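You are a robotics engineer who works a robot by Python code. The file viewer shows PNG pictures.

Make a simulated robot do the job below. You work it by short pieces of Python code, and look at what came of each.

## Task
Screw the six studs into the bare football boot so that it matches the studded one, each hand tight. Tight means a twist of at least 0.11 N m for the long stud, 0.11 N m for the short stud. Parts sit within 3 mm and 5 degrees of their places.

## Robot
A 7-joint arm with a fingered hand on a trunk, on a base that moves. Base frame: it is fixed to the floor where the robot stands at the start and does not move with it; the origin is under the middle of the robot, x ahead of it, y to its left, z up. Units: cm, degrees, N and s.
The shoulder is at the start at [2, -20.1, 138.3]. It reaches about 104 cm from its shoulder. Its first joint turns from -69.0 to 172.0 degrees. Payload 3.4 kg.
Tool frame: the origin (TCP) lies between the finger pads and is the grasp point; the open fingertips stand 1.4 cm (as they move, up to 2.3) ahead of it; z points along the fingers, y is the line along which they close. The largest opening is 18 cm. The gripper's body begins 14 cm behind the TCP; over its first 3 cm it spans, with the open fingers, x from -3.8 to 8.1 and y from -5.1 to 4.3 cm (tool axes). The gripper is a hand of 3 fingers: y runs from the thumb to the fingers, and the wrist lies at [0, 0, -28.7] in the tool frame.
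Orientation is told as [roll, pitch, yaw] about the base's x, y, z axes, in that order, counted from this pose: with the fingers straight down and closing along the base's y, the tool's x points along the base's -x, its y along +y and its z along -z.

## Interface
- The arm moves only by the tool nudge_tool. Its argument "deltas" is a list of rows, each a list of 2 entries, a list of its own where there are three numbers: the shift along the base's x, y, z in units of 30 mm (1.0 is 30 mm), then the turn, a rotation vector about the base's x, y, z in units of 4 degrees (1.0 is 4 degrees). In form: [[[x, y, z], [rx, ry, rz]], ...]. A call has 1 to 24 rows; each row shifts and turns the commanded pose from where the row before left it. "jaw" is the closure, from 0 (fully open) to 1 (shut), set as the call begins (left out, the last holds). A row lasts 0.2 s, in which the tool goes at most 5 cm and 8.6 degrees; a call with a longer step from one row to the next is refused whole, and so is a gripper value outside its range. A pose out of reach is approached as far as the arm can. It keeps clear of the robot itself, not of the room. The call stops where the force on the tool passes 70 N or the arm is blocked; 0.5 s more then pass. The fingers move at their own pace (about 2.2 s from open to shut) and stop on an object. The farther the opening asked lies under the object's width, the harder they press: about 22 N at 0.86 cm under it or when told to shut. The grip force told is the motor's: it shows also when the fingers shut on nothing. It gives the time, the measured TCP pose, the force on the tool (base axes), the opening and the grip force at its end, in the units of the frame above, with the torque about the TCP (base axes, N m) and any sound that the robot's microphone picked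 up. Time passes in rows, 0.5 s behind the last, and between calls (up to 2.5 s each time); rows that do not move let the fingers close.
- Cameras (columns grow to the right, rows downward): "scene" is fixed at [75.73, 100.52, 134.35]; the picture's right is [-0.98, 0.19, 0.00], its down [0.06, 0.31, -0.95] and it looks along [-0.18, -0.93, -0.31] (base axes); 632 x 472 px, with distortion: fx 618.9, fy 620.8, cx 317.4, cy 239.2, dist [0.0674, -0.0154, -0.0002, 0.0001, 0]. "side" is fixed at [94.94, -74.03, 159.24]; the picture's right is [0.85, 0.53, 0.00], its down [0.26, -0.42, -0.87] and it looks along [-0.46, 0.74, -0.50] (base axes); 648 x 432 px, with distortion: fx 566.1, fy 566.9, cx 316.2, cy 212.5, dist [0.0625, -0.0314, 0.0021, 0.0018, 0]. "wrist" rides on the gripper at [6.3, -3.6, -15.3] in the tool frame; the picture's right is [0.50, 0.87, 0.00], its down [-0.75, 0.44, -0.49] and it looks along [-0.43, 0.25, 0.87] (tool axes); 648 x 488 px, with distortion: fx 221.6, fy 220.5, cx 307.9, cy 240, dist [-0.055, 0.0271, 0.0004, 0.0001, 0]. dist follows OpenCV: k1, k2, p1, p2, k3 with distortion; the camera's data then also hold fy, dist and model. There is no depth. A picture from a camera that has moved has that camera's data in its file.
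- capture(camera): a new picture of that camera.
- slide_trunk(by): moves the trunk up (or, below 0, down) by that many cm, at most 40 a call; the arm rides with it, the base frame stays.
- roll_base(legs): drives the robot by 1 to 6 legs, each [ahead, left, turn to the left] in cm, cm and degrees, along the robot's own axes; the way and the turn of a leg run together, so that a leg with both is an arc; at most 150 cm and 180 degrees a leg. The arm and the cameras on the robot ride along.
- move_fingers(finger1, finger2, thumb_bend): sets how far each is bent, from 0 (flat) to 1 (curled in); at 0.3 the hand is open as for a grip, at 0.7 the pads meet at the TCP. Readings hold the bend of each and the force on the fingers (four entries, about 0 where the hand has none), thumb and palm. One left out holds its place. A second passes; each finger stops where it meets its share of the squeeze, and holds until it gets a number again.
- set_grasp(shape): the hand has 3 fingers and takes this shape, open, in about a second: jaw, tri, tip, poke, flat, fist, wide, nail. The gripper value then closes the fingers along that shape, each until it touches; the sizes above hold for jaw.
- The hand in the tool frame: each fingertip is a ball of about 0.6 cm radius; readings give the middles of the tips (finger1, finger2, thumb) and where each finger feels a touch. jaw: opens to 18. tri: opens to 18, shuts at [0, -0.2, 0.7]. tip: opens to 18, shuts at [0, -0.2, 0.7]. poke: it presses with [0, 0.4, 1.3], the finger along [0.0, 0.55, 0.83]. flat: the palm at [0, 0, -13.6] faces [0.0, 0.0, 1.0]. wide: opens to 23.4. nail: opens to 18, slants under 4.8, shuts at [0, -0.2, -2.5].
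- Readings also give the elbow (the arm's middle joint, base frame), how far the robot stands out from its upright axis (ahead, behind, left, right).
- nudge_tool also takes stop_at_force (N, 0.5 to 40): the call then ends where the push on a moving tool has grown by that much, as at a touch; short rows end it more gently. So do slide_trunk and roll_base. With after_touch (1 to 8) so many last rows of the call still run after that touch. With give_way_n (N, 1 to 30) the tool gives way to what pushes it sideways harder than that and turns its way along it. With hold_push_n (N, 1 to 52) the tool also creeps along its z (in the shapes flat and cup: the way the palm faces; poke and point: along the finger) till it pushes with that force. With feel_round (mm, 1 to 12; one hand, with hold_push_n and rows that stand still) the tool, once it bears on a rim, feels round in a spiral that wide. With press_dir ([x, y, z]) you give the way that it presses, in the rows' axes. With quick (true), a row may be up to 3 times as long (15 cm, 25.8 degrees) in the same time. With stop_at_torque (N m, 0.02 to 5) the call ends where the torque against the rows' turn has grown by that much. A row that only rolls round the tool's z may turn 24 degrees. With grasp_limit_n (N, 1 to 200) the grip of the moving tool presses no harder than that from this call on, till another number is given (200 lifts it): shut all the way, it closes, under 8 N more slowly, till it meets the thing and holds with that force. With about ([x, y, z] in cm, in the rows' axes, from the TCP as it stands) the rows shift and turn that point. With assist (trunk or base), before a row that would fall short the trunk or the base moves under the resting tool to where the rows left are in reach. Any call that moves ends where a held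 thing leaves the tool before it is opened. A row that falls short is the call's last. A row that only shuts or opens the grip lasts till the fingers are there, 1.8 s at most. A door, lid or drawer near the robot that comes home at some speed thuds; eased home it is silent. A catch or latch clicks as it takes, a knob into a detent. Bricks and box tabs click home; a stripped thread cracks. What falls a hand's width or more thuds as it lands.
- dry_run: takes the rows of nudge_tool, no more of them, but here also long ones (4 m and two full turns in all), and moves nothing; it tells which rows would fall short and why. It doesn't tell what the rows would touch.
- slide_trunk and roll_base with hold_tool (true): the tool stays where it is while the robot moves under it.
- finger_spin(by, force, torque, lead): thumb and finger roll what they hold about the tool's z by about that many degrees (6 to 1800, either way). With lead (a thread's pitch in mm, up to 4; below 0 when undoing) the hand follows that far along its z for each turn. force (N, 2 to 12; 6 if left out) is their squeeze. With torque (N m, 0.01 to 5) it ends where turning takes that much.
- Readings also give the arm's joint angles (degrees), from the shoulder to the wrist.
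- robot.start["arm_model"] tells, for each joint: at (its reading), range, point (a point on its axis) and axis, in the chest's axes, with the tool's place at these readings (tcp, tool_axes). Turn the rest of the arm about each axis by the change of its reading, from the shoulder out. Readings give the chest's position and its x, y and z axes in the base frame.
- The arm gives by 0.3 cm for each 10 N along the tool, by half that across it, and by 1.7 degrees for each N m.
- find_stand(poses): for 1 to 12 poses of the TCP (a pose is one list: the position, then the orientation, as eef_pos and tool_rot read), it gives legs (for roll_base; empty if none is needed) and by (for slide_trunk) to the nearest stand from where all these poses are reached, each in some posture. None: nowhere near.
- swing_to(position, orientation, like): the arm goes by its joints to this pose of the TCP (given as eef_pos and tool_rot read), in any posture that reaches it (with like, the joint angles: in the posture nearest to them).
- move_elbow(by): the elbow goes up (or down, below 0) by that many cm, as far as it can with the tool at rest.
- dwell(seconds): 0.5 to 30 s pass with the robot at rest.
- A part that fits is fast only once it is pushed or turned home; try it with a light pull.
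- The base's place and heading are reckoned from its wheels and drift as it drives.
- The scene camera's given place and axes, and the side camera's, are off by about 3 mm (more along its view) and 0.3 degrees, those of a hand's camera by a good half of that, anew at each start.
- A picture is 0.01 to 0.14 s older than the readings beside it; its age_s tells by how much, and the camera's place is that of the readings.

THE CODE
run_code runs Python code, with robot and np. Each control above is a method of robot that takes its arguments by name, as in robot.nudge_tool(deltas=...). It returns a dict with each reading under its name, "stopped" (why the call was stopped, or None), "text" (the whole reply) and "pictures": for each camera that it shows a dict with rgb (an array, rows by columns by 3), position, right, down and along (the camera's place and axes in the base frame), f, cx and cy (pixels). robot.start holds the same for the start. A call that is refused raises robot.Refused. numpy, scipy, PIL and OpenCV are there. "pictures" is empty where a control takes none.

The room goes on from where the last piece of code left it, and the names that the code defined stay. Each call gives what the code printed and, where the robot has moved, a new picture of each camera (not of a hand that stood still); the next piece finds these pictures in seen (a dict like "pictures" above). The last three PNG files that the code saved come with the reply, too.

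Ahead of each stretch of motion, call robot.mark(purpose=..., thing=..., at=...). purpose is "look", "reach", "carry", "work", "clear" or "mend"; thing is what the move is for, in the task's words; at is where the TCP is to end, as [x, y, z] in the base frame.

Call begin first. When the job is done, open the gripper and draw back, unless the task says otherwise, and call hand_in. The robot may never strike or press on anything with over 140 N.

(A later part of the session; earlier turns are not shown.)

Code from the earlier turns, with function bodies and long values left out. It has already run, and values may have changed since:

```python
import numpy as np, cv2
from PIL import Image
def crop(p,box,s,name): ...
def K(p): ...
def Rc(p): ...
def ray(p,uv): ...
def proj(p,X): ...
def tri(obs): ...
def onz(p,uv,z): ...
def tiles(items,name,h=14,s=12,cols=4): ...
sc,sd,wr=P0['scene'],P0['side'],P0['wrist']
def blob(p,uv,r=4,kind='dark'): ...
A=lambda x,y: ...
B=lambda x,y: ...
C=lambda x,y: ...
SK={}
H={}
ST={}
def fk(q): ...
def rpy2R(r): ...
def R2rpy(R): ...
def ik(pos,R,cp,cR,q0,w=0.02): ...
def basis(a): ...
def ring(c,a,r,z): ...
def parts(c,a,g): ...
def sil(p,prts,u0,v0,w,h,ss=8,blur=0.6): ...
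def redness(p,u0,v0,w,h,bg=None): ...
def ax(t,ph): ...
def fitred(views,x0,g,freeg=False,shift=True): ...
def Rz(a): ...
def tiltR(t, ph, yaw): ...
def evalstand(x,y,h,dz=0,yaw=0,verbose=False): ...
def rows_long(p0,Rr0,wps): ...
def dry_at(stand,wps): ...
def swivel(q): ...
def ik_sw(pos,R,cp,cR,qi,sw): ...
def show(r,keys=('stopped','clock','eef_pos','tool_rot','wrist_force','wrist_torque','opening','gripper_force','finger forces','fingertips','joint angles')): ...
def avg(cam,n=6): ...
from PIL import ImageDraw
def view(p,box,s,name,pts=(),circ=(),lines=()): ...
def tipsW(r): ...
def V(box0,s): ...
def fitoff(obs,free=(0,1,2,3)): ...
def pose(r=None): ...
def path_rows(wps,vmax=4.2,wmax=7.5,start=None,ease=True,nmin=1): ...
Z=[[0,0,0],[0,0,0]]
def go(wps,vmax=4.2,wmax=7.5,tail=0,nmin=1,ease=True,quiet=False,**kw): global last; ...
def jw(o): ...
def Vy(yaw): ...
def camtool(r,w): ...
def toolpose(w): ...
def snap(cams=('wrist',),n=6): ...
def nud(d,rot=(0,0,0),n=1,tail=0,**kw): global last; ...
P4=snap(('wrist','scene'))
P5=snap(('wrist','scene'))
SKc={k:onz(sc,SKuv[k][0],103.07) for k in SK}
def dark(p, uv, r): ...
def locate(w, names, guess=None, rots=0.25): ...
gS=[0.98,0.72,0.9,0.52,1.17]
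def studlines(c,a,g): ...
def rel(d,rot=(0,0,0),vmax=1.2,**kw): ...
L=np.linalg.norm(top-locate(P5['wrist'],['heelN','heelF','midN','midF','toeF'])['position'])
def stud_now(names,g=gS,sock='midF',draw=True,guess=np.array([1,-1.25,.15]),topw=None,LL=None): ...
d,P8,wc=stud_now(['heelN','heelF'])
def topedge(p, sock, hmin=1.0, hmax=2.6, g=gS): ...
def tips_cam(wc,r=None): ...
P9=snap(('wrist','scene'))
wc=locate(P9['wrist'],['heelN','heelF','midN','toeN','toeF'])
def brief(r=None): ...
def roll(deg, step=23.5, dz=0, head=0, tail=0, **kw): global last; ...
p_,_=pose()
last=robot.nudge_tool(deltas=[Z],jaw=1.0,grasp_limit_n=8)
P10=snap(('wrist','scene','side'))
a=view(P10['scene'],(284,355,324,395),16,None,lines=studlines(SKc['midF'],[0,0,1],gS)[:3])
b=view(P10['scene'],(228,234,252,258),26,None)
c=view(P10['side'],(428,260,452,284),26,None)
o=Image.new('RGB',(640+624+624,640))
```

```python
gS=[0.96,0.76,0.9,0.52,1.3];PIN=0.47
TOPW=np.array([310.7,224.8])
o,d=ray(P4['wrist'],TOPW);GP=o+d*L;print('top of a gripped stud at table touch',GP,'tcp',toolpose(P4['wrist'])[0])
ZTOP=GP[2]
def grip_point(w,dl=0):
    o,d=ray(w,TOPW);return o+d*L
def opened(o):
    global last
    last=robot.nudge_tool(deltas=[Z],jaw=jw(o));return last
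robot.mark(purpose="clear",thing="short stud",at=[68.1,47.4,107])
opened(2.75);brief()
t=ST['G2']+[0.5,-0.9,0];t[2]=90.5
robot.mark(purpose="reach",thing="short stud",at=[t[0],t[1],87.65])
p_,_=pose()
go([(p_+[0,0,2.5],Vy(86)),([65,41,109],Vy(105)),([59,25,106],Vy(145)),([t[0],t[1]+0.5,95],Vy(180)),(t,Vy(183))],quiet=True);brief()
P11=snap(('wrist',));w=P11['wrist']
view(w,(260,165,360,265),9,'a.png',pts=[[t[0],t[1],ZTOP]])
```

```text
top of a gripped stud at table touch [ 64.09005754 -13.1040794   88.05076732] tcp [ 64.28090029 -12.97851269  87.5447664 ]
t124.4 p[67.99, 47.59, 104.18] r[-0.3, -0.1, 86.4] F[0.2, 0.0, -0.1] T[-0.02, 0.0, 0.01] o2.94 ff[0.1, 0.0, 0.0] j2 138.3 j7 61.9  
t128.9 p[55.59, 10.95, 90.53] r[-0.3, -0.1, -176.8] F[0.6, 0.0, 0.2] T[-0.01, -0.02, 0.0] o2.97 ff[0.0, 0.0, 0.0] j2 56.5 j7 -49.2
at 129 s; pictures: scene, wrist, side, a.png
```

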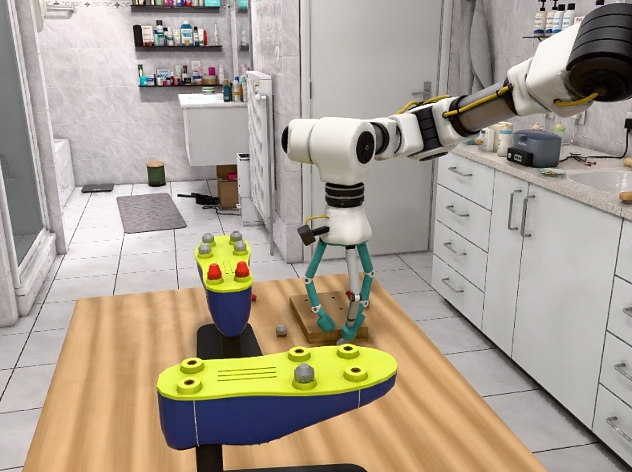

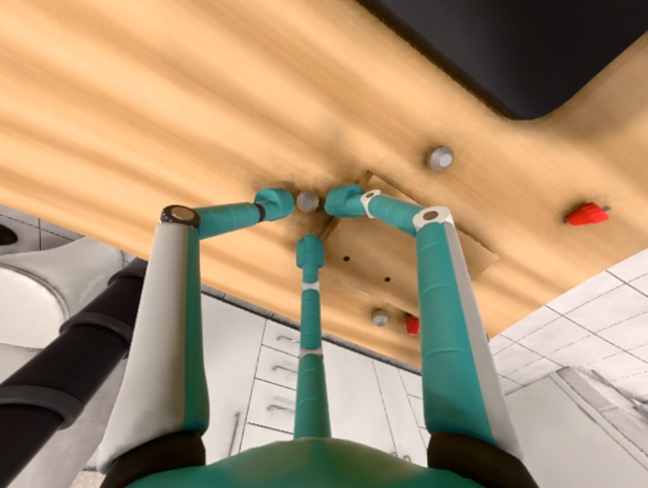

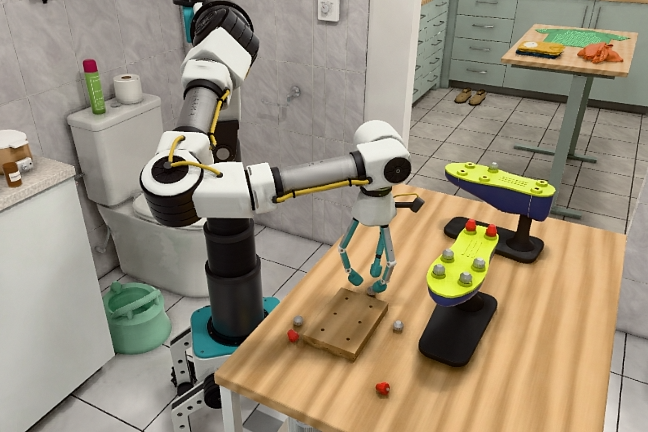

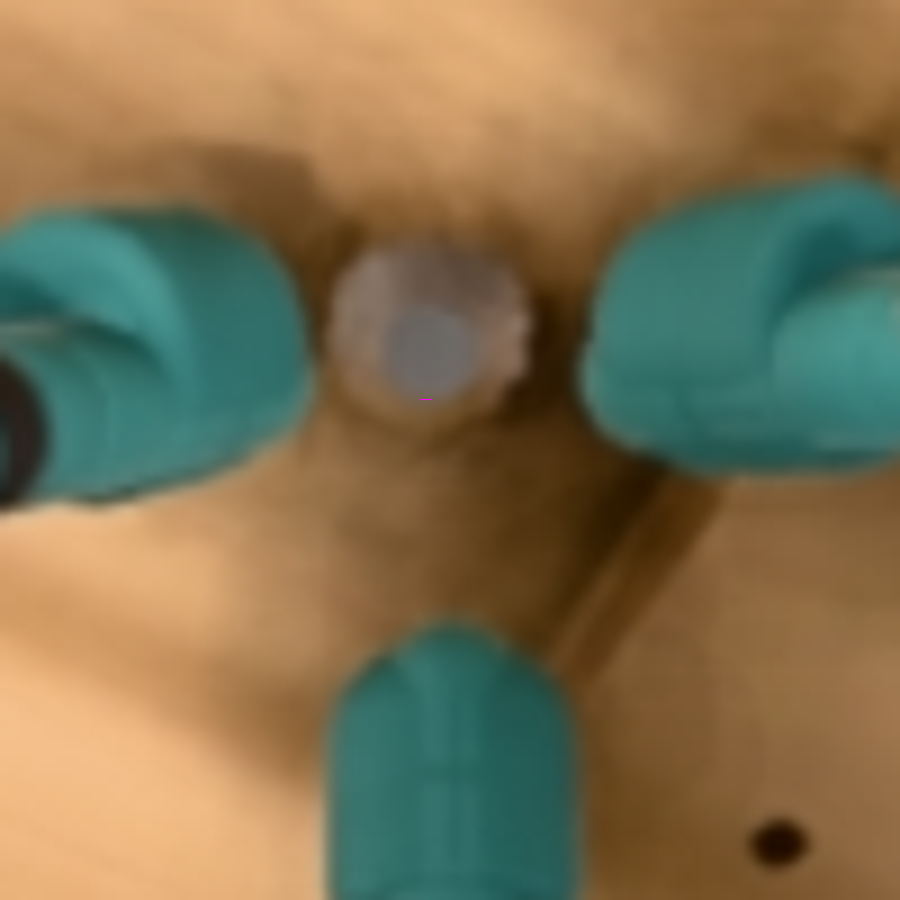

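```python
T=V((260,165),9)
s=onz(w,T(429,354),ZTOP);gp=grip_point(w);print(s,gp,s-gp)
print('board edge',onz(w,T(720,490),ZTOP+0.25),onz(w,T(590,690),ZTOP+0.25),onz(w,(371,171),ZTOP+.25))
print('G3',onz(w,(446,158),ZTOP),'G1',onz(w,(381,320),ZTOP))
for n,uv in {'a':(426.5,277),'b':(428,268),'c':(432,260),'d':(428,287),'e':(436,294)}.items(): print(n,onz(sd,uv,102.4).round(1))
for uv in [(250.5,253),(250,262),(249,245)]: print(onz(sc,uv,102.4).round(1))
view(w,(400,120,640,250),5,'a.png')
```

```text
[55.95051835 11.38435631 88.05076732] [55.66827103 10.86318814 91.10607787] [ 0.28224732  0.52116818 -3.05531056]
board edge [56.40284943  8.32991086 88.30076732] [53.89103675  8.08914337 88.30076732] [61.05364347  8.74696102 88.30076732]
G3 [65.07681633  4.43216622 88.05076732] G1 [48.61276169 -3.77421754 88.05076732]
a [ 69.9   1.8 102.4]
b [ 69.2   4.3 102.4]
c [ 68.9   7.  102.4]
d [ 71.2  -0.7 102.4]
e [ 73.   -1.7 102.4]
[ 69.1   9.3 102.4]
[ 69.5  13.4 102.4]
[ 69.    5.4 102.4]
at 129 s; pictures: a.png
```

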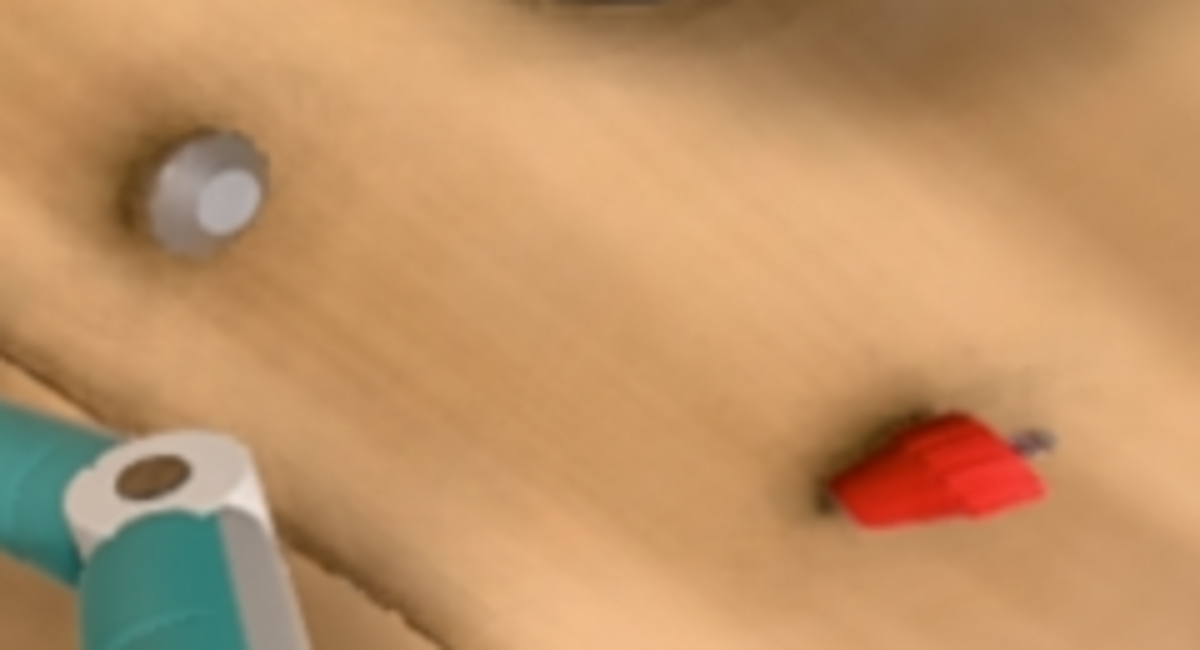

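```python
a=view(w,(365,300,425,345),12,None);b=view(P4['wrist'],(330,335,360,365),18,None);c=view(P4['wrist'],(495,240,535,275),14,None)
o=Image.new('RGB',(720+540+560,540));o.paste(a,(0,0));o.paste(b,(720,0));o.paste(c,(1260,0));o.save('a.png')
h3=blob(w,(346,258),4);h2=blob(w,(387,279),3);print(h3,h2)
G3t=V((400,120),5)(229,203)
top_c={k:np.r_[ST[k][:2],87.6] for k in ST}
obs=[(w,H['h3'],h3),(w,H['h2'],h2),(w,top_c['G3'],G3t),(w,top_c['G2'],T(429,354))]
print(fitoff(obs,(0,1,2)),fitoff(obs))
w4=P4['wrist']
obs=[(w4,H[k],blob(w4,uv,3)) for k,uv in {'h4':(393,289),'h5':(399,326),'h6':(404,355)}.items()]+[(w4,top_c['G4'],np.array([310.5,224.9]))]
print(fitoff(obs,(0,1,2)),fitoff(obs))
```

```text
[346.00183447 258.34595878] [386.93420322 279.21293726]
(array([ 0.85, -0.8 ,  0.37]), array([-0.29,  0.49,  0.11,  0.09, -0.63, -1.33,  0.85,  0.95])) (array([ 1.07, -0.88,  0.37, -0.55]), array([-0.62,  0.3 , -0.48,  0.25, -0.1 , -0.73,  1.05,  0.32]))
(array([ 0.29, -0.73, -0.03]), array([ 0.04,  0.23,  0.11,  0.17,  0.39, -0.69, -0.38,  0.14])) (array([ 0.43, -0.76, -0.02, -0.23]), array([ 0.07,  0.32, -0.06,  0.3 ,  0.05, -0.52, -0.06, -0.15]))
at 129 s; pictures: a.png
```

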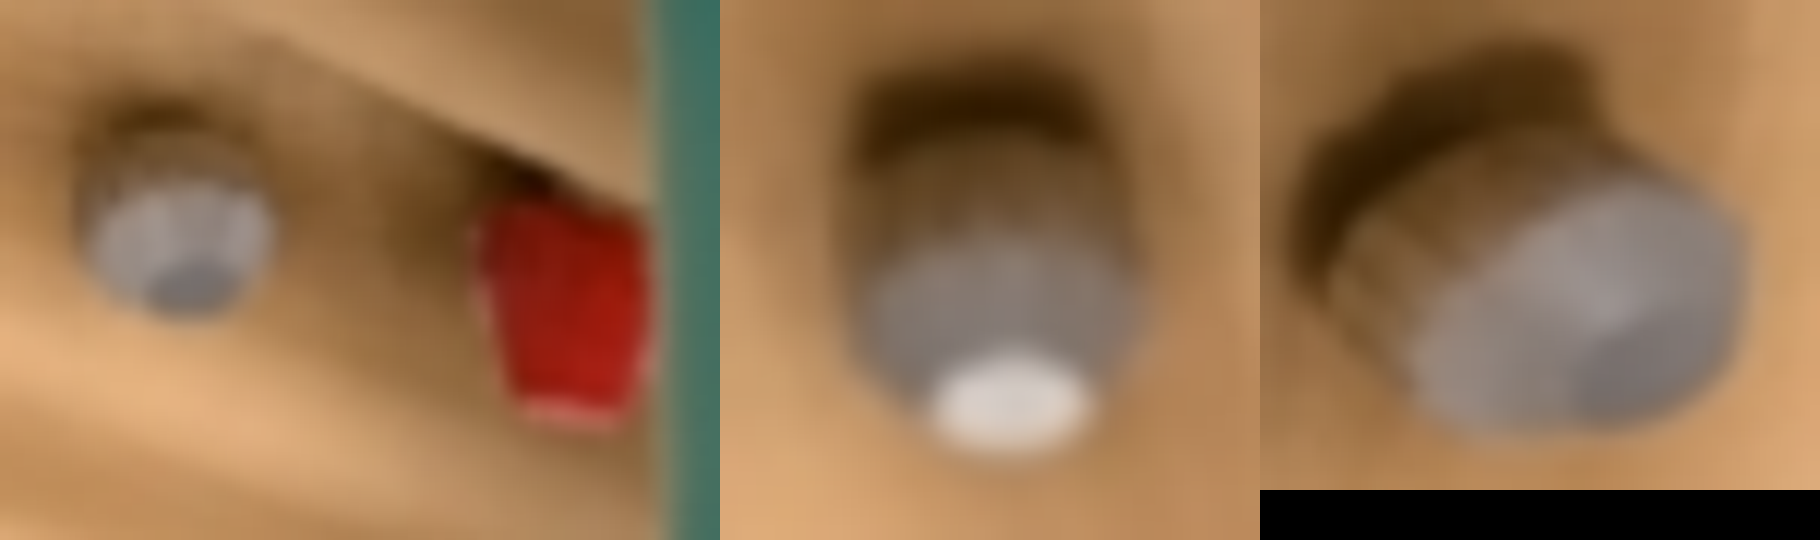

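```python
p_,_=pose();d=np.array([0.25,0.48,0])
go([(p_+d+[0,0,-0.6],Vy(183)),(np.r_[(p_+d)[:2],87.68],Vy(183))],vmax=0.5,quiet=True,stop_at_force=2.5);brief()
P12=snap(('wrist',));w=P12['wrist']
def cross(im,box,s,uv,col=(255,0,255)):
    d=ImageDraw.Draw(im);x=(uv[0]-box[0]+.5)*s;y=(uv[1]-box[1]+.5)*s;d.line([x-8,y,x+8,y],fill=col);d.line([x,y-8,x,y+8],fill=col)
def gripview(w,dz=0.16,g=gS,name='a.png'):
    gp=grip_point(w)-[0,0,dz+1.3]
    return view(w,(280,190,340,250),14,name,lines=studlines(gp,[0,0,1],g)[:3])
gripview(w)
```

```text
t130.9 p[55.89, 11.44, 87.7] r[0.5, 0.3, -176.9] F[0.5, -0.1, 0.1] T[0.02, 0.0, 0.0] o2.97 ff[0.1, 0.1, 0.0] j2 57.0 j7 -48.3
at 131 s; pictures: scene, wrist, side, a.png
```

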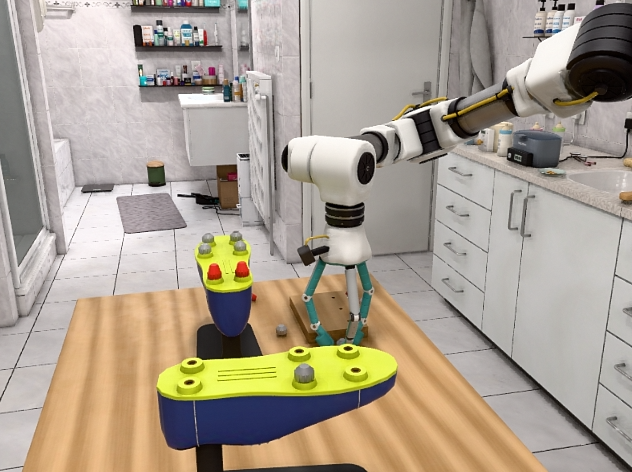

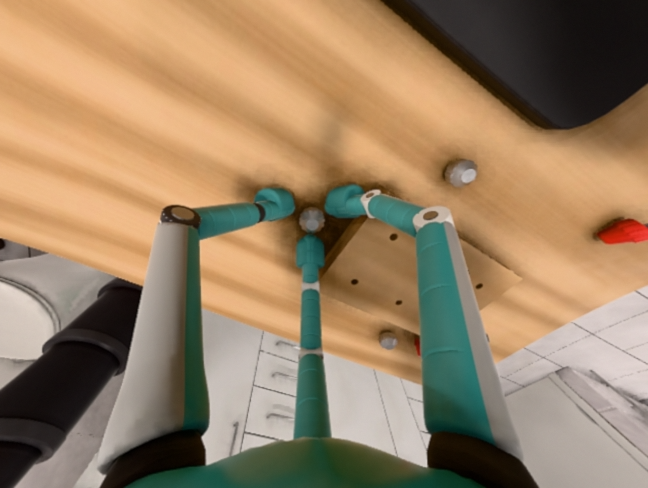

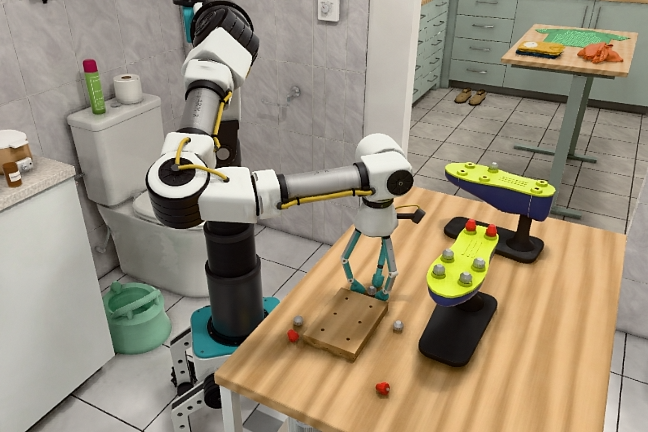

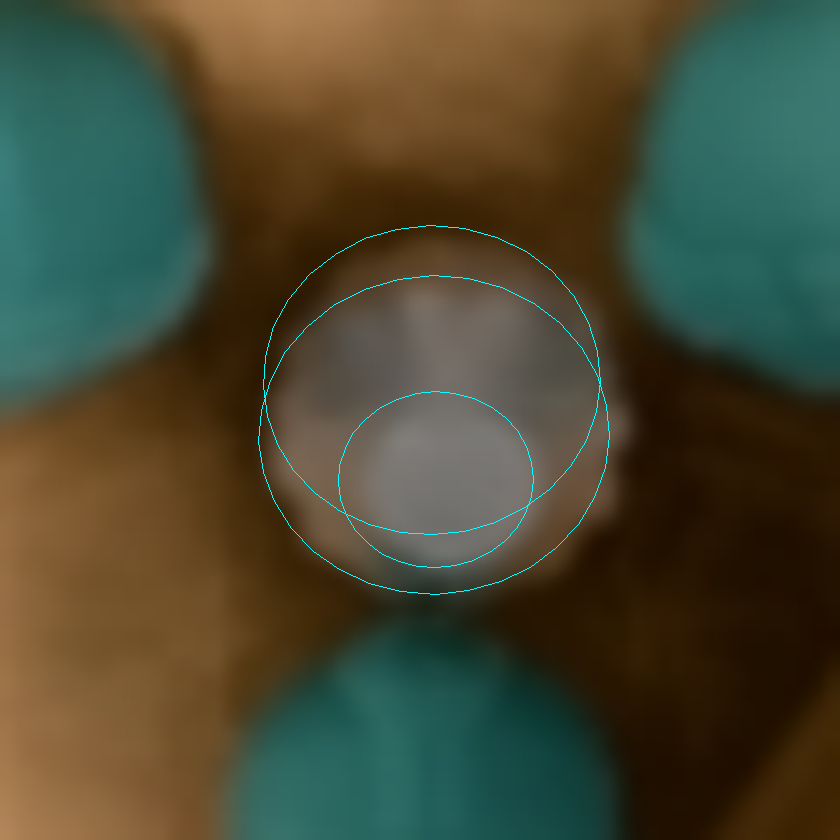

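```python
def az(a): return np.array([np.cos(np.radians(a)),np.sin(np.radians(a)),0])
def shift(d,**kw):
    global last
    last=robot.nudge_tool(deltas=[[(np.array(d,float)/3).tolist(),[0,0,0]]],**kw);return last
def close(f=7):
    global last
    last=robot.nudge_tool(deltas=[Z],jaw=1.0,grasp_limit_n=f);brief();print(last['fingertips'],last.get('touch'))
shift(0.12*az(303)+0.04*az(213));close(7)
assert last['opening']>1.2
SKr={k:SKc[k]+[0.98,-0.92,0.1] for k in SK}
t=SKr['midN']
robot.mark(purpose="carry",thing="short stud",at=[t[0],t[1],104.4])
p_,_=pose()
go([(p_+[0,0.2,3],Vy(183)),([58,20,103],Vy(205)),([63,34,109.5],Vy(228)),([t[0],t[1],105.8],Vy(235))],grasp_limit_n=10,quiet=True);brief();print(last['fingertips'],last.get('touch'))
P13=snap(('wrist','scene'));w=P13['wrist']
view(w,(280,190,340,250),12,'a.png')
u,v=proj(sc,SKc['midN'])[0];view(P13['scene'],(u-25,v-42,u+25,v+12),14,'b.png')
```

```text
t132.8 p[55.8, 11.46, 87.57] r[0.5, 0.3, -176.9] F[0.0, -0.3, -0.5] T[-0.01, 0.0, 0.02] o1.76 ff[6.5, 6.6, 6.1] j2 56.9 j7 -48.5  
[[1.03, 0.6, 0.61], [-1.33, 0.71, 0.7], [-0.05, -1.33, 0.57]] [[0.81, 0.38, 0.68], [-0.96, 0.54, 0.67], [0.05, -0.87, 0.63]]
t136.4 p[67.9, 42.28, 105.93] r[-0.4, 0.1, -125.2] F[0.6, 0.0, 0.1] T[0.0, 0.0, 0.04] o1.71 ff[8.7, 8.7, 8.4] j2 125.2 j7 -83.5  
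[[1.03, 0.6, 0.61], [-1.25, 0.59, 0.69], [-0.05, -1.33, 0.57]] [[0.86, 0.4, 0.68], [-0.86, 0.53, 0.65], [-0.02, -0.94, 0.6]]
at 136 s; pictures: scene, wrist, side, a.png, b.png
```

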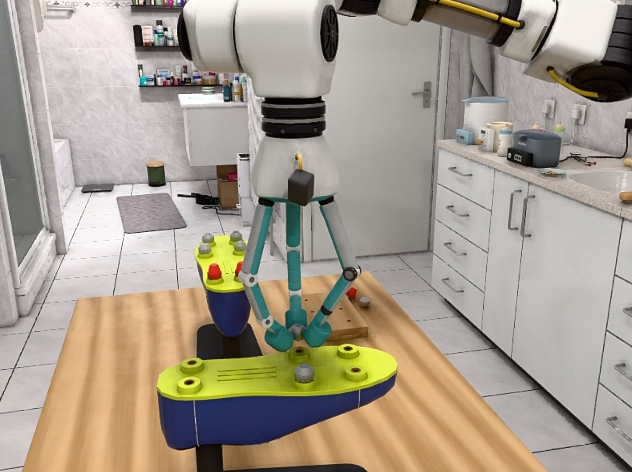

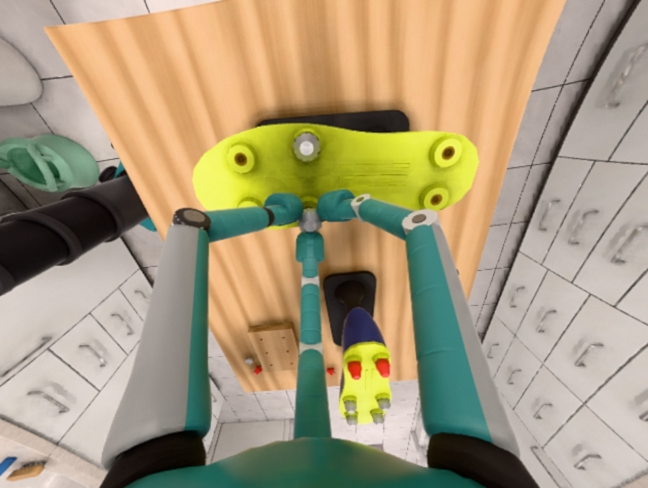

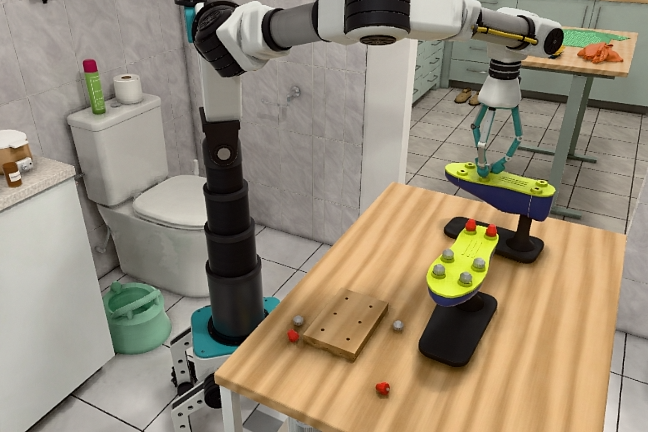

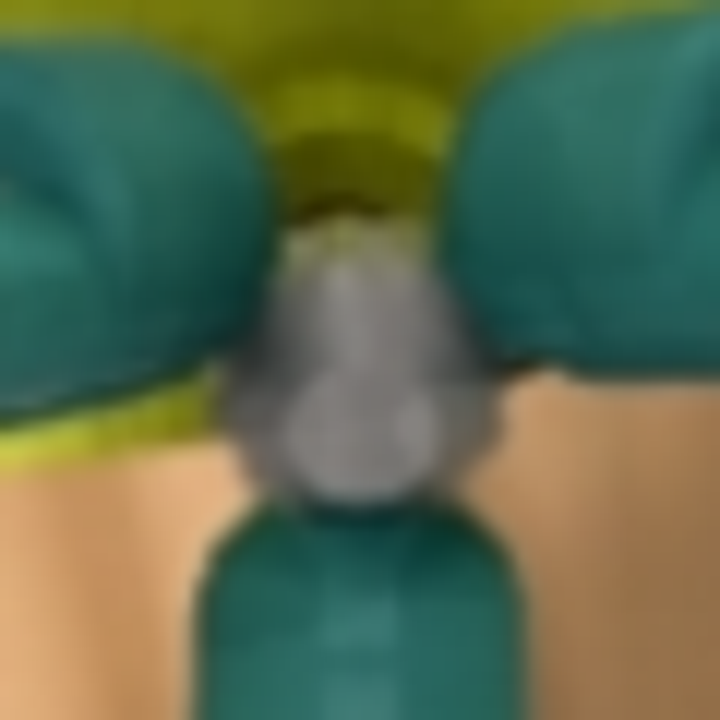

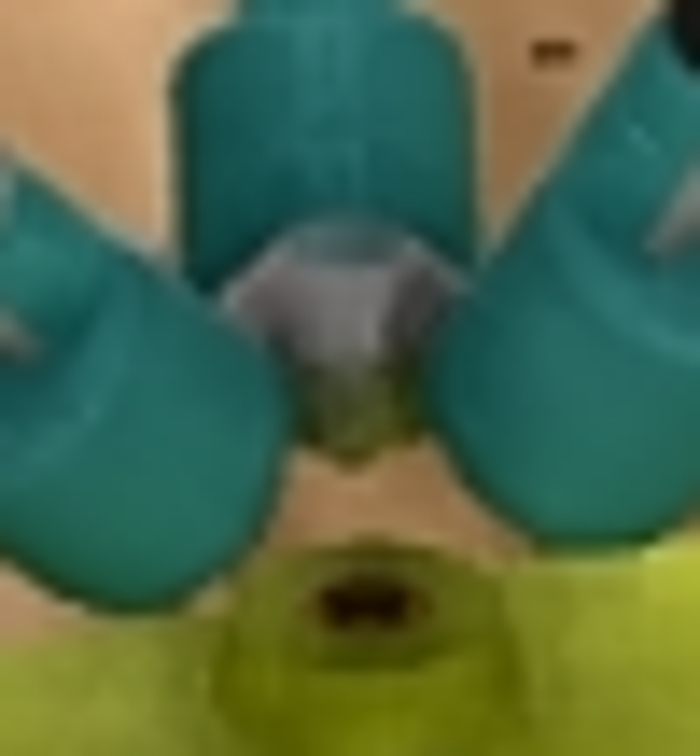

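```python
def where(P,names,sock,tw,ts,g=gS,a=(0,0,1),guess=np.array([1,-0.95,.15])):
    wc=locate(P['wrist'],names,guess=guess)
    top,e=tri([(wc,tw),(P['scene'],ts)]);a=np.array(a,float);a/=np.linalg.norm(a)
    print('top-socket',(top-SKc[sock]).round(2),e,'L',np.linalg.norm(top-wc['position']).round(2),'pin',(top-a*(g[4]+PIN)-SKc[sock]).round(2),'balls',(tips_cam(wc).mean(0)+[0,0,0.2]-top+a*g[4]).round(2))
    u,v=proj(P['scene'],top)[0];ls=studlines(top-a*g[4],a,g)
    A_=view(wc,(290,202,330,242),16,None,lines=ls,pts=[SKc[sock]]);B_=view(P['scene'],(u-20,v-8,u+20,v+32),16,None,lines=ls,pts=[SKc[sock]])
    o=Image.new('RGB',(1280,640));o.paste(A_,(0,0));o.paste(B_,(640,0));o.save('a.png');return top-SKc[sock],wc
ts=V((int(u-25),int(v-42)),14)(347,240);tw=V((280,190),12)(362,437)
d,wc=where(P13,['heelN','heelF','toeF'],'midN',tw,ts)
```

```text
offset [ 0.91 -0.91  0.12] rot [-0.01  0.03  0.29] res px [ 0.   0.1 -0.  -0.2  0.   0.1]
top-socket [0.14 0.04 3.02] [0.01, 0.01] L 16.63 pin [0.14 0.04 1.25] balls [-0.16 -0.05  0.52]
at 136 s; pictures: a.png
```

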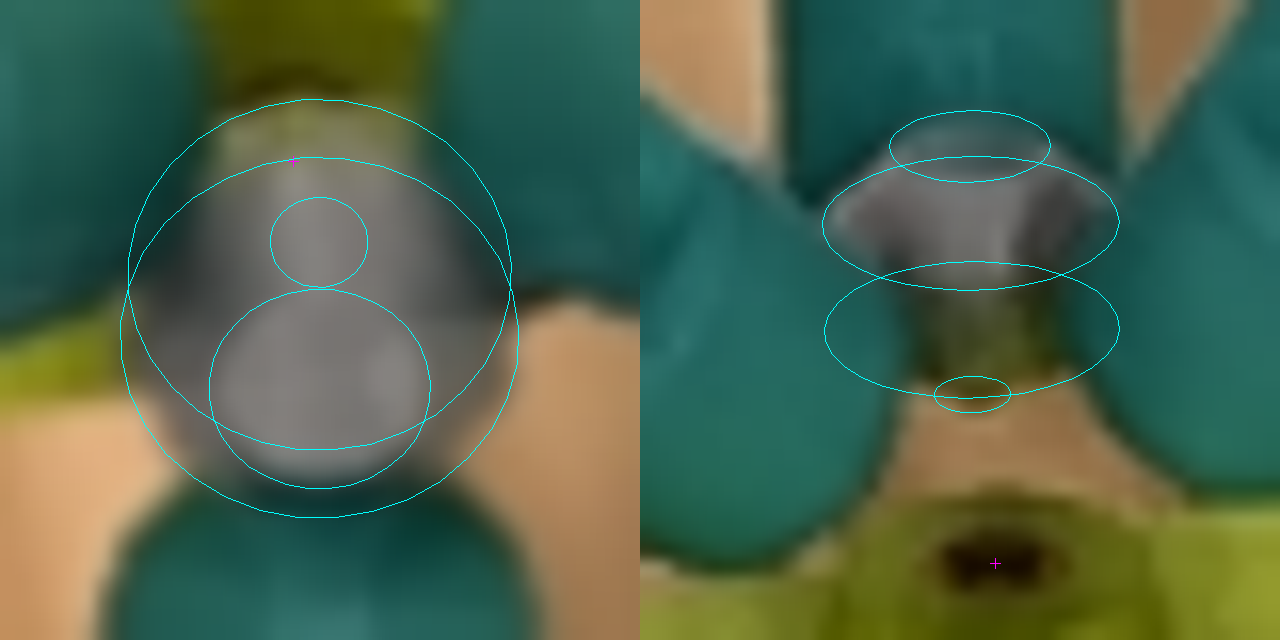

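```python
def yaw_now(near=165):
    y=last['tool_rot'][2];return (y-near+180)%360-180+near
def insert(dxy,gap,yaw):
    p_,_=pose();z0=p_[2];d=np.r_[dxy,0]
    go([(p_+d+[0,0,-(gap-0.25)],Vy(yaw))],vmax=0.5,quiet=True)
    p_,_=pose()
    last_=robot.nudge_tool(deltas=[[[0,0,-0.1/3],[0,0,0]]]*9,stop_at_force=3.0);globals()['last']=last_;brief()
    dep=z0-last['eef_pos'][2]-gap;print('pin depth',round(dep,2));return dep
def stroke(deg,step,tq=0.16,f=8,first=False,dz=None):
    global last
    y0=last['tool_rot'][2];kw=dict(stop_at_torque=tq)
    if not first: kw.update(jaw=1.0,grasp_limit_n=f);last=robot.nudge_tool(deltas=[Z],jaw=1.0,grasp_limit_n=f);kw=dict(stop_at_torque=tq)
    roll(deg,step=step,dz=-0.08*deg/360 if dz is None else dz,**kw)
    return deg if not last['stopped'] else (y0-last['tool_rot'][2])%360
def back(deg,o=2.6,dz=0):
    global last
    n=int(np.ceil(deg/23.5))
    last=robot.nudge_tool(deltas=[Z]+[[[0,0,dz/3/n],[0,0,deg/n/4]]]*n,jaw=jw(o))
    if last['stopped']: brief()
def screw(hi,lo,tot=0,first=True,slow_from=1080,maxtot=1900,o=2.6,nmax=60):
    for i in range(nmax):
        if not first:
            back(hi-yaw_now((hi+lo)/2),o)
            if last['stopped']: return tot
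        deg=yaw_now((hi+lo)/2)-lo
        tot+=stroke(deg,12 if tot+deg>slow_from else (16 if first else 23.5),first=first);first=False
        if last['stopped'] or tot>maxtot: break
    print('total',round(tot));return tot
dep=insert([-0.13,-0.04],1.25,235)
if 0.1<dep<0.35:
    robot.mark(purpose="work",thing="short stud",at=[67.8,42.2,104.2])
    tot=screw(295,30,nmax=2)
Pq=snap(('wrist','scene'));u,v=proj(sc,SKc['midN'])[0]
view(Pq['scene'],(u-30,v-32,u+30,v+18),12,'a.png',lines=studlines(SKc['midN'],[0,0,1],gS)[:3])
```

```text
t140.0 p[67.67, 42.15, 104.44] r[-0.2, 0.0, -125.2] F[2.1, 0.4, 0.8] T[0.0, -0.02, -0.02] o1.77 ff[9.1, 8.3, 7.0] j2 126.7 j7 -83.9 stopped in row 8: the force on the tool changed by as much as was asked; the commanded pose now lies on the row's line, as far along as the tool got 
pin depth 0.24
t143.3 p[67.65, 41.93, 104.32] r[0.4, -0.4, 30.3] F[-0.6, -0.4, 0.0] T[0.0, 0.01, 0.04] o1.81 ff[9.0, 8.9, 8.8] j2 138.1 j7 112.0  
t151.2 p[67.84, 42.01, 104.3] r[0.5, -0.4, 30.5] F[0.2, 0.7, 0.8] T[-0.02, 0.03, 0.02] o1.56 ff[7.8, 7.6, 7.0] j2 137.8 j7 112.1  
total 470
at 151 s; pictures: scene, wrist, side, a.png
```

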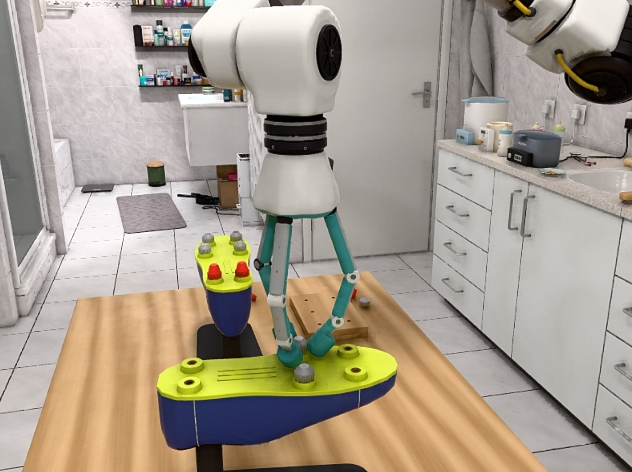

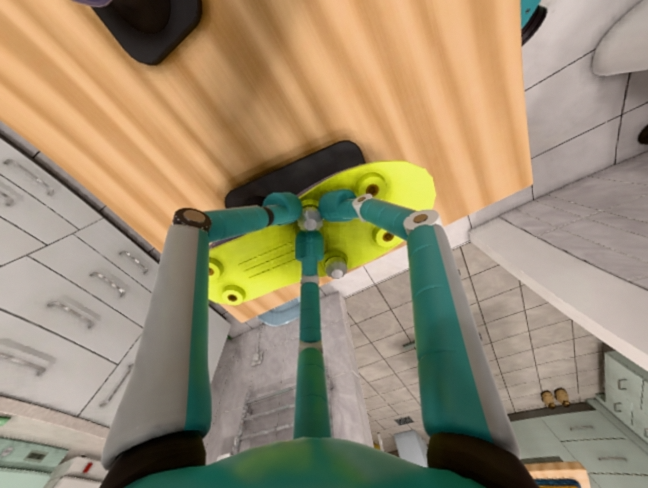

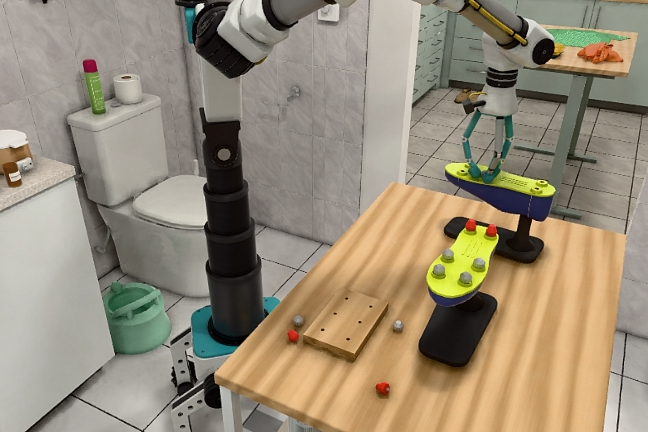

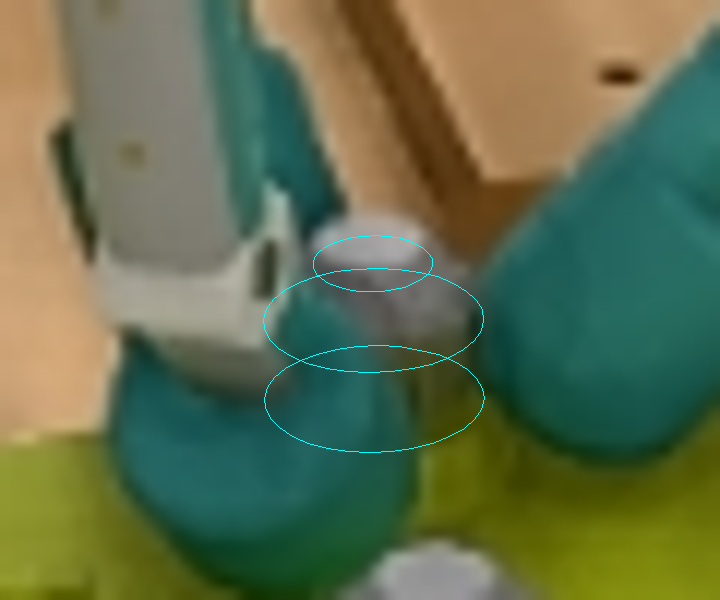

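```python
def screw(hi,lo,tot=0,first=True,slow_from=1080,maxtot=2000,o=2.6,nmax=60,up=0.0):
    for i in range(nmax):
        if not first:
            back(hi-yaw_now((hi+lo)/2),o,dz=up)
            if last['stopped']: return tot
        deg=yaw_now((hi+lo)/2)-lo
        tot+=stroke(deg,12 if tot+deg>slow_from else (16 if first else 23.5),first=first);first=False
        if last['stopped'] or tot>maxtot: break
    print('total',round(tot));return tot
tot=screw(295,30,tot=tot,first=False,up=0.035)
def seatview(k,g=gS,name='a.png'):
    Pq=snap(('scene',));u,v=proj(sc,SKc[k])[0]
    view(Pq['scene'],(u-30,v-32,u+30,v+18),11,name,lines=studlines(SKc[k],[0,0,1],g)[:3])
seatview('midN')
```

```text
t159.5 p[67.66, 42.04, 104.31] r[0.3, -0.3, 30.4] F[-1.3, -0.4, 0.4] T[-0.02, -0.04, 0.0] o1.64 ff[7.2, 6.5, 6.4] j2 138.6 j7 111.7  
t168.1 p[67.65, 42.14, 104.35] r[0.5, -0.5, 30.0] F[-1.1, -0.6, -0.2] T[-0.02, 0.01, 0.02] o1.72 ff[7.4, 6.7, 6.6] j2 137.9 j7 112.5  
t178.7 p[67.83, 41.94, 104.22] r[0.4, -0.5, 30.0] F[0.3, -0.7, -0.1] T[-0.02, 0.02, -0.01] o1.22 ff[7.4, 7.8, 9.1] j2 138.4 j7 112.1  
t189.2 p[67.66, 41.88, 104.34] r[0.4, -0.3, 64.5] F[0.4, -4.3, 1.1] T[0.0, -0.02, 0.12] o1.62 ff[7.5, 9.5, 8.4] j2 137.5 j7 78.3 stopped in row 21: the torque grew by the amount asked; the commanded pose is now the measured one 
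total 1495
at 189 s; pictures: scene, wrist, side, a.png
```

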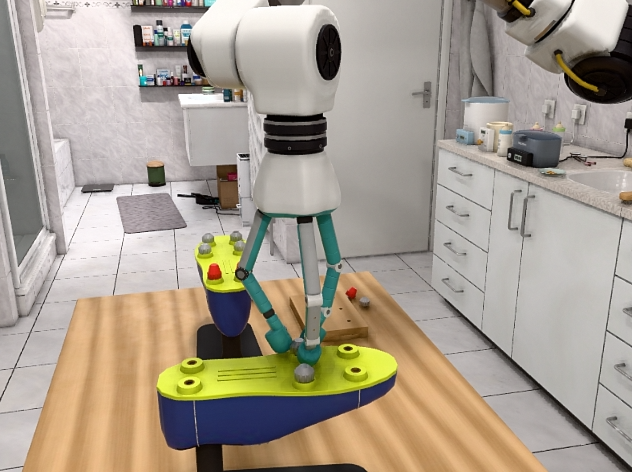

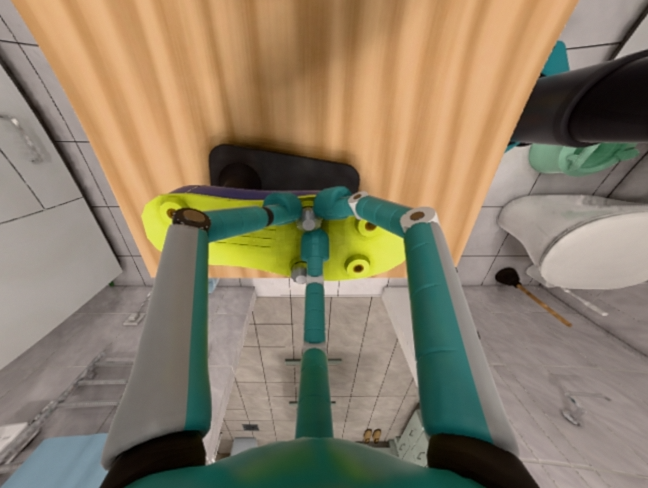

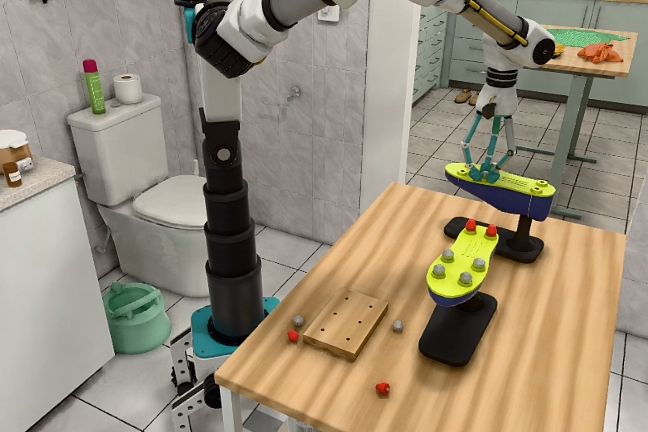

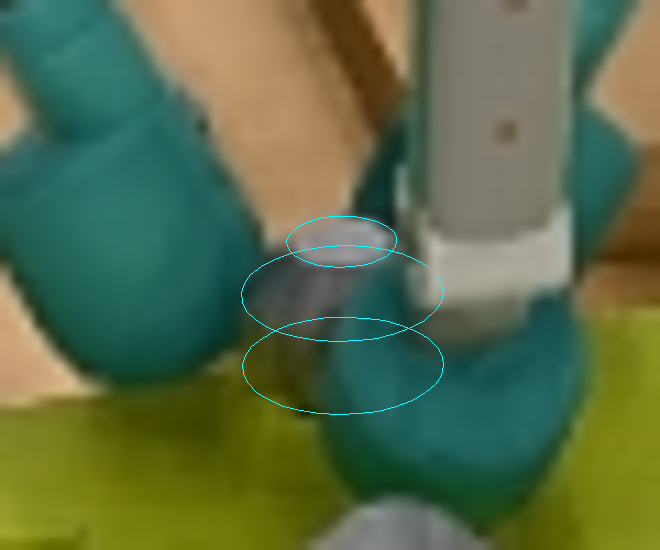

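```python
roll(5,step=2.5,tail=2,grasp_limit_n=10);print(last['text'][:260])
```

```text
t190.1 p[67.62, 41.88, 104.33] r[0.4, -0.4, 60.1] F[-0.1, -3.6, 1.0] T[-0.03, 0.0, 0.16] o1.73 ff[9.3, 11.8, 10.4] j2 138.0 j7 82.3  
clock: 190.1
eef_pos: [67.62, 41.88, 104.33]
tool_rot: [0.4, -0.4, 60.1]
wrist_force: [-0.1, -3.6, 1.0]
mean force: [-0.08, -3.46, 0.21]
wrist_torque: [-0.03, 0.0, 0.16]
opening: 1.73
gripper_force: 10.2
shape: tip
bend: [0.68, 0.67, 0.66]
finger forces: [9.3,
at 190 s; pictures: scene, wrist, side
```

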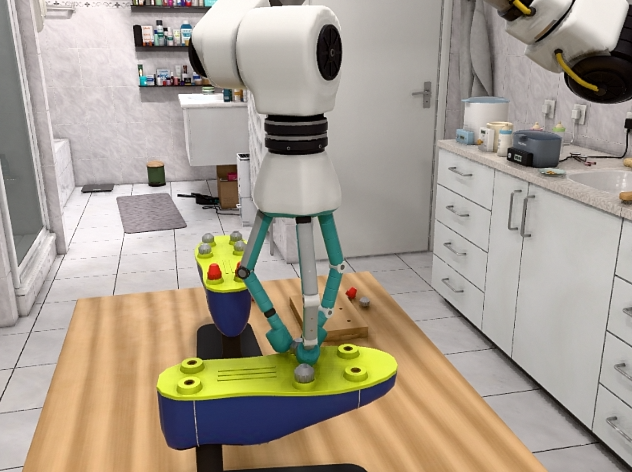

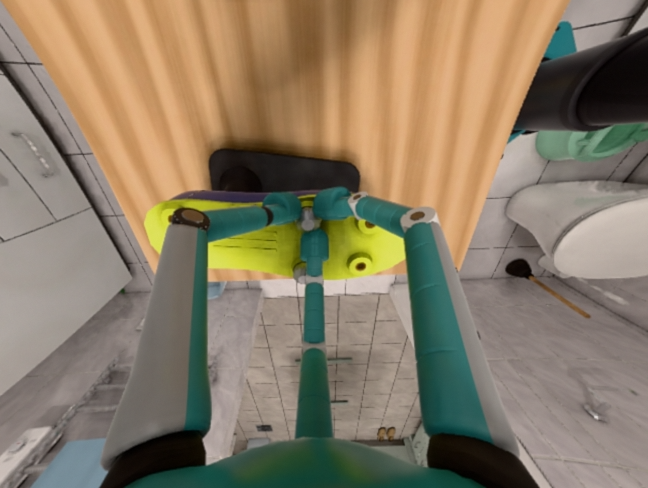

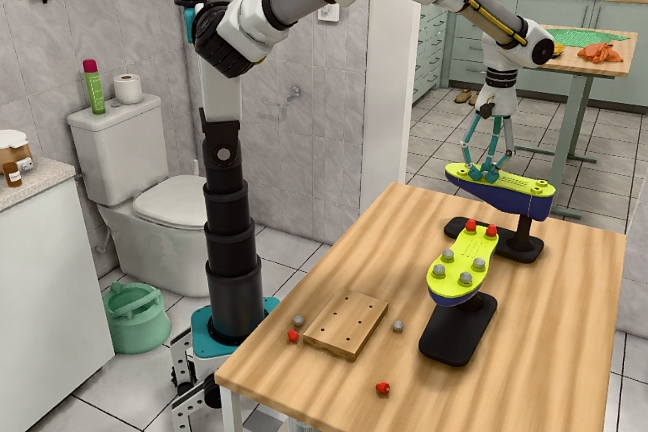

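```python
def finger_pts(rb,phi,al=None,m=0.6,rt=1.15,s0=-0.45,s1=1.8,dense=False):
    # points on one finger, tool frame; rb radius of the ball's centre
    al=np.radians(41-2.5*(rb-1.4) if al is None else al)
    er=np.array([np.cos(phi),np.sin(phi),0]);et=np.array([-np.sin(phi),np.cos(phi),0]);up=np.array([0,0,-1.])
    e=np.sin(al)*er+np.cos(al)*up;n=np.cos(al)*er-np.sin(al)*up;b=rb*er+[0,0,0.72]
    th=np.linspace(0,2*np.pi,20,endpoint=False);T=[];fr=0.8
    for s in list(s0+fr*(1-np.cos(np.radians([0,25,50,70,90]))))+[0.8,1.3,s1]:
        r_=rt-fr+np.sqrt(max(0,fr**2-max(0,s0+fr-s)**2))
        T.append(b+m*n+s*e+r_*(np.outer(np.cos(th),n)+np.outer(np.sin(th),et)))
    T=np.concatenate(T)
    g=np.array([[np.cos(a)*np.cos(c),np.sin(a)*np.cos(c),np.sin(c)] for a in np.linspace(0,6.28,10,endpoint=False) for c in np.linspace(-1.3,1.3,5)])
    ball=b+0.47*g
    j2=b+3.3*e+0.15*n;j1=(4.95+0.42*rb)*er+[0,0,-6.7];j0=3.0*er+[0,0,-13.5]
    Lk=[p+(q-p)*t+0.72*g for p,q in((b+1.8*e,j2),(j2,j1),(j1,j0)) for t in np.linspace(0,1,6)]
    return T,ball,np.concatenate(Lk)
PH=np.radians([30,150,270])
def hand_pts(rb):
    rb=np.broadcast_to(rb,3);F=[finger_pts(r_,p) for r_,p in zip(rb,PH)]
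    th=np.linspace(0,2*np.pi,24,endpoint=False)
    palm=np.concatenate([np.c_[r_*np.cos(th),r_*np.sin(th),np.full(24,z)] for r_,z in[(4.2,-13.7),(4.2,-15),(3.9,-17),(3.4,-20),(3.4,-24)]])
    cam=np.array([6.5,-3.75,-16])+np.array([[a,b,c] for a in(-1.6,0,1.6) for b in(-1.5,0,1.5) for c in(-1.5,1.5)])
    return F,palm,cam
def hull_overlay(p,box,s,name,clouds):
    im=view(p,box,s,None);d=ImageDraw.Draw(im)
    for X in clouds:
        uv=(proj(p,X)-np.array([int(box[0]),int(box[1])])+.5)*s;h=cv2.convexHull(uv.astype(np.float32))[:,0];q=[tuple(x) for x in h];d.line(q+q[:1],fill=(255,255,0))
    if name: im.save(name)
    return im
# P5: held stud gives the true axis and height
tR=rpy2R([-0.2,-0.3,115.2]);top5=SKc['midF']+[-0.36,-0.06,4.85];tp=top5-tR@np.array([0,0,0.72-1.06])
F,palm,cam=hand_pts(1.36)
cl=[tp+x@tR.T for f in F for x in (f[0],f[1])]+[tp+F[i][2][50*k:50*k+50]@tR.T for i in range(3) for k in(5,11,17)]+[tp+palm@tR.T,tp+cam@tR.T]
hull_overlay(P5['scene'],(262,300,352,372),11,'a.png',cl);hull_overlay(P5['scene'],(200,90,390,372),3,'b.png',cl)
wc5=locate(P5['wrist'],['heelN','heelF','midN','midF','toeF'])
hull_overlay(wc5,(250,175,380,275),8,'c.png',cl[:6])
```

```text
offset [ 1.   -1.25  0.2 ] rot [-0.01 -0.07  0.29] res px [-0.1  0.2 -0.3 -0.1 -0.   0.3  0.5 -0.5 -0.   0.1]
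at 190 s; pictures: a.png, b.png, c.png
```

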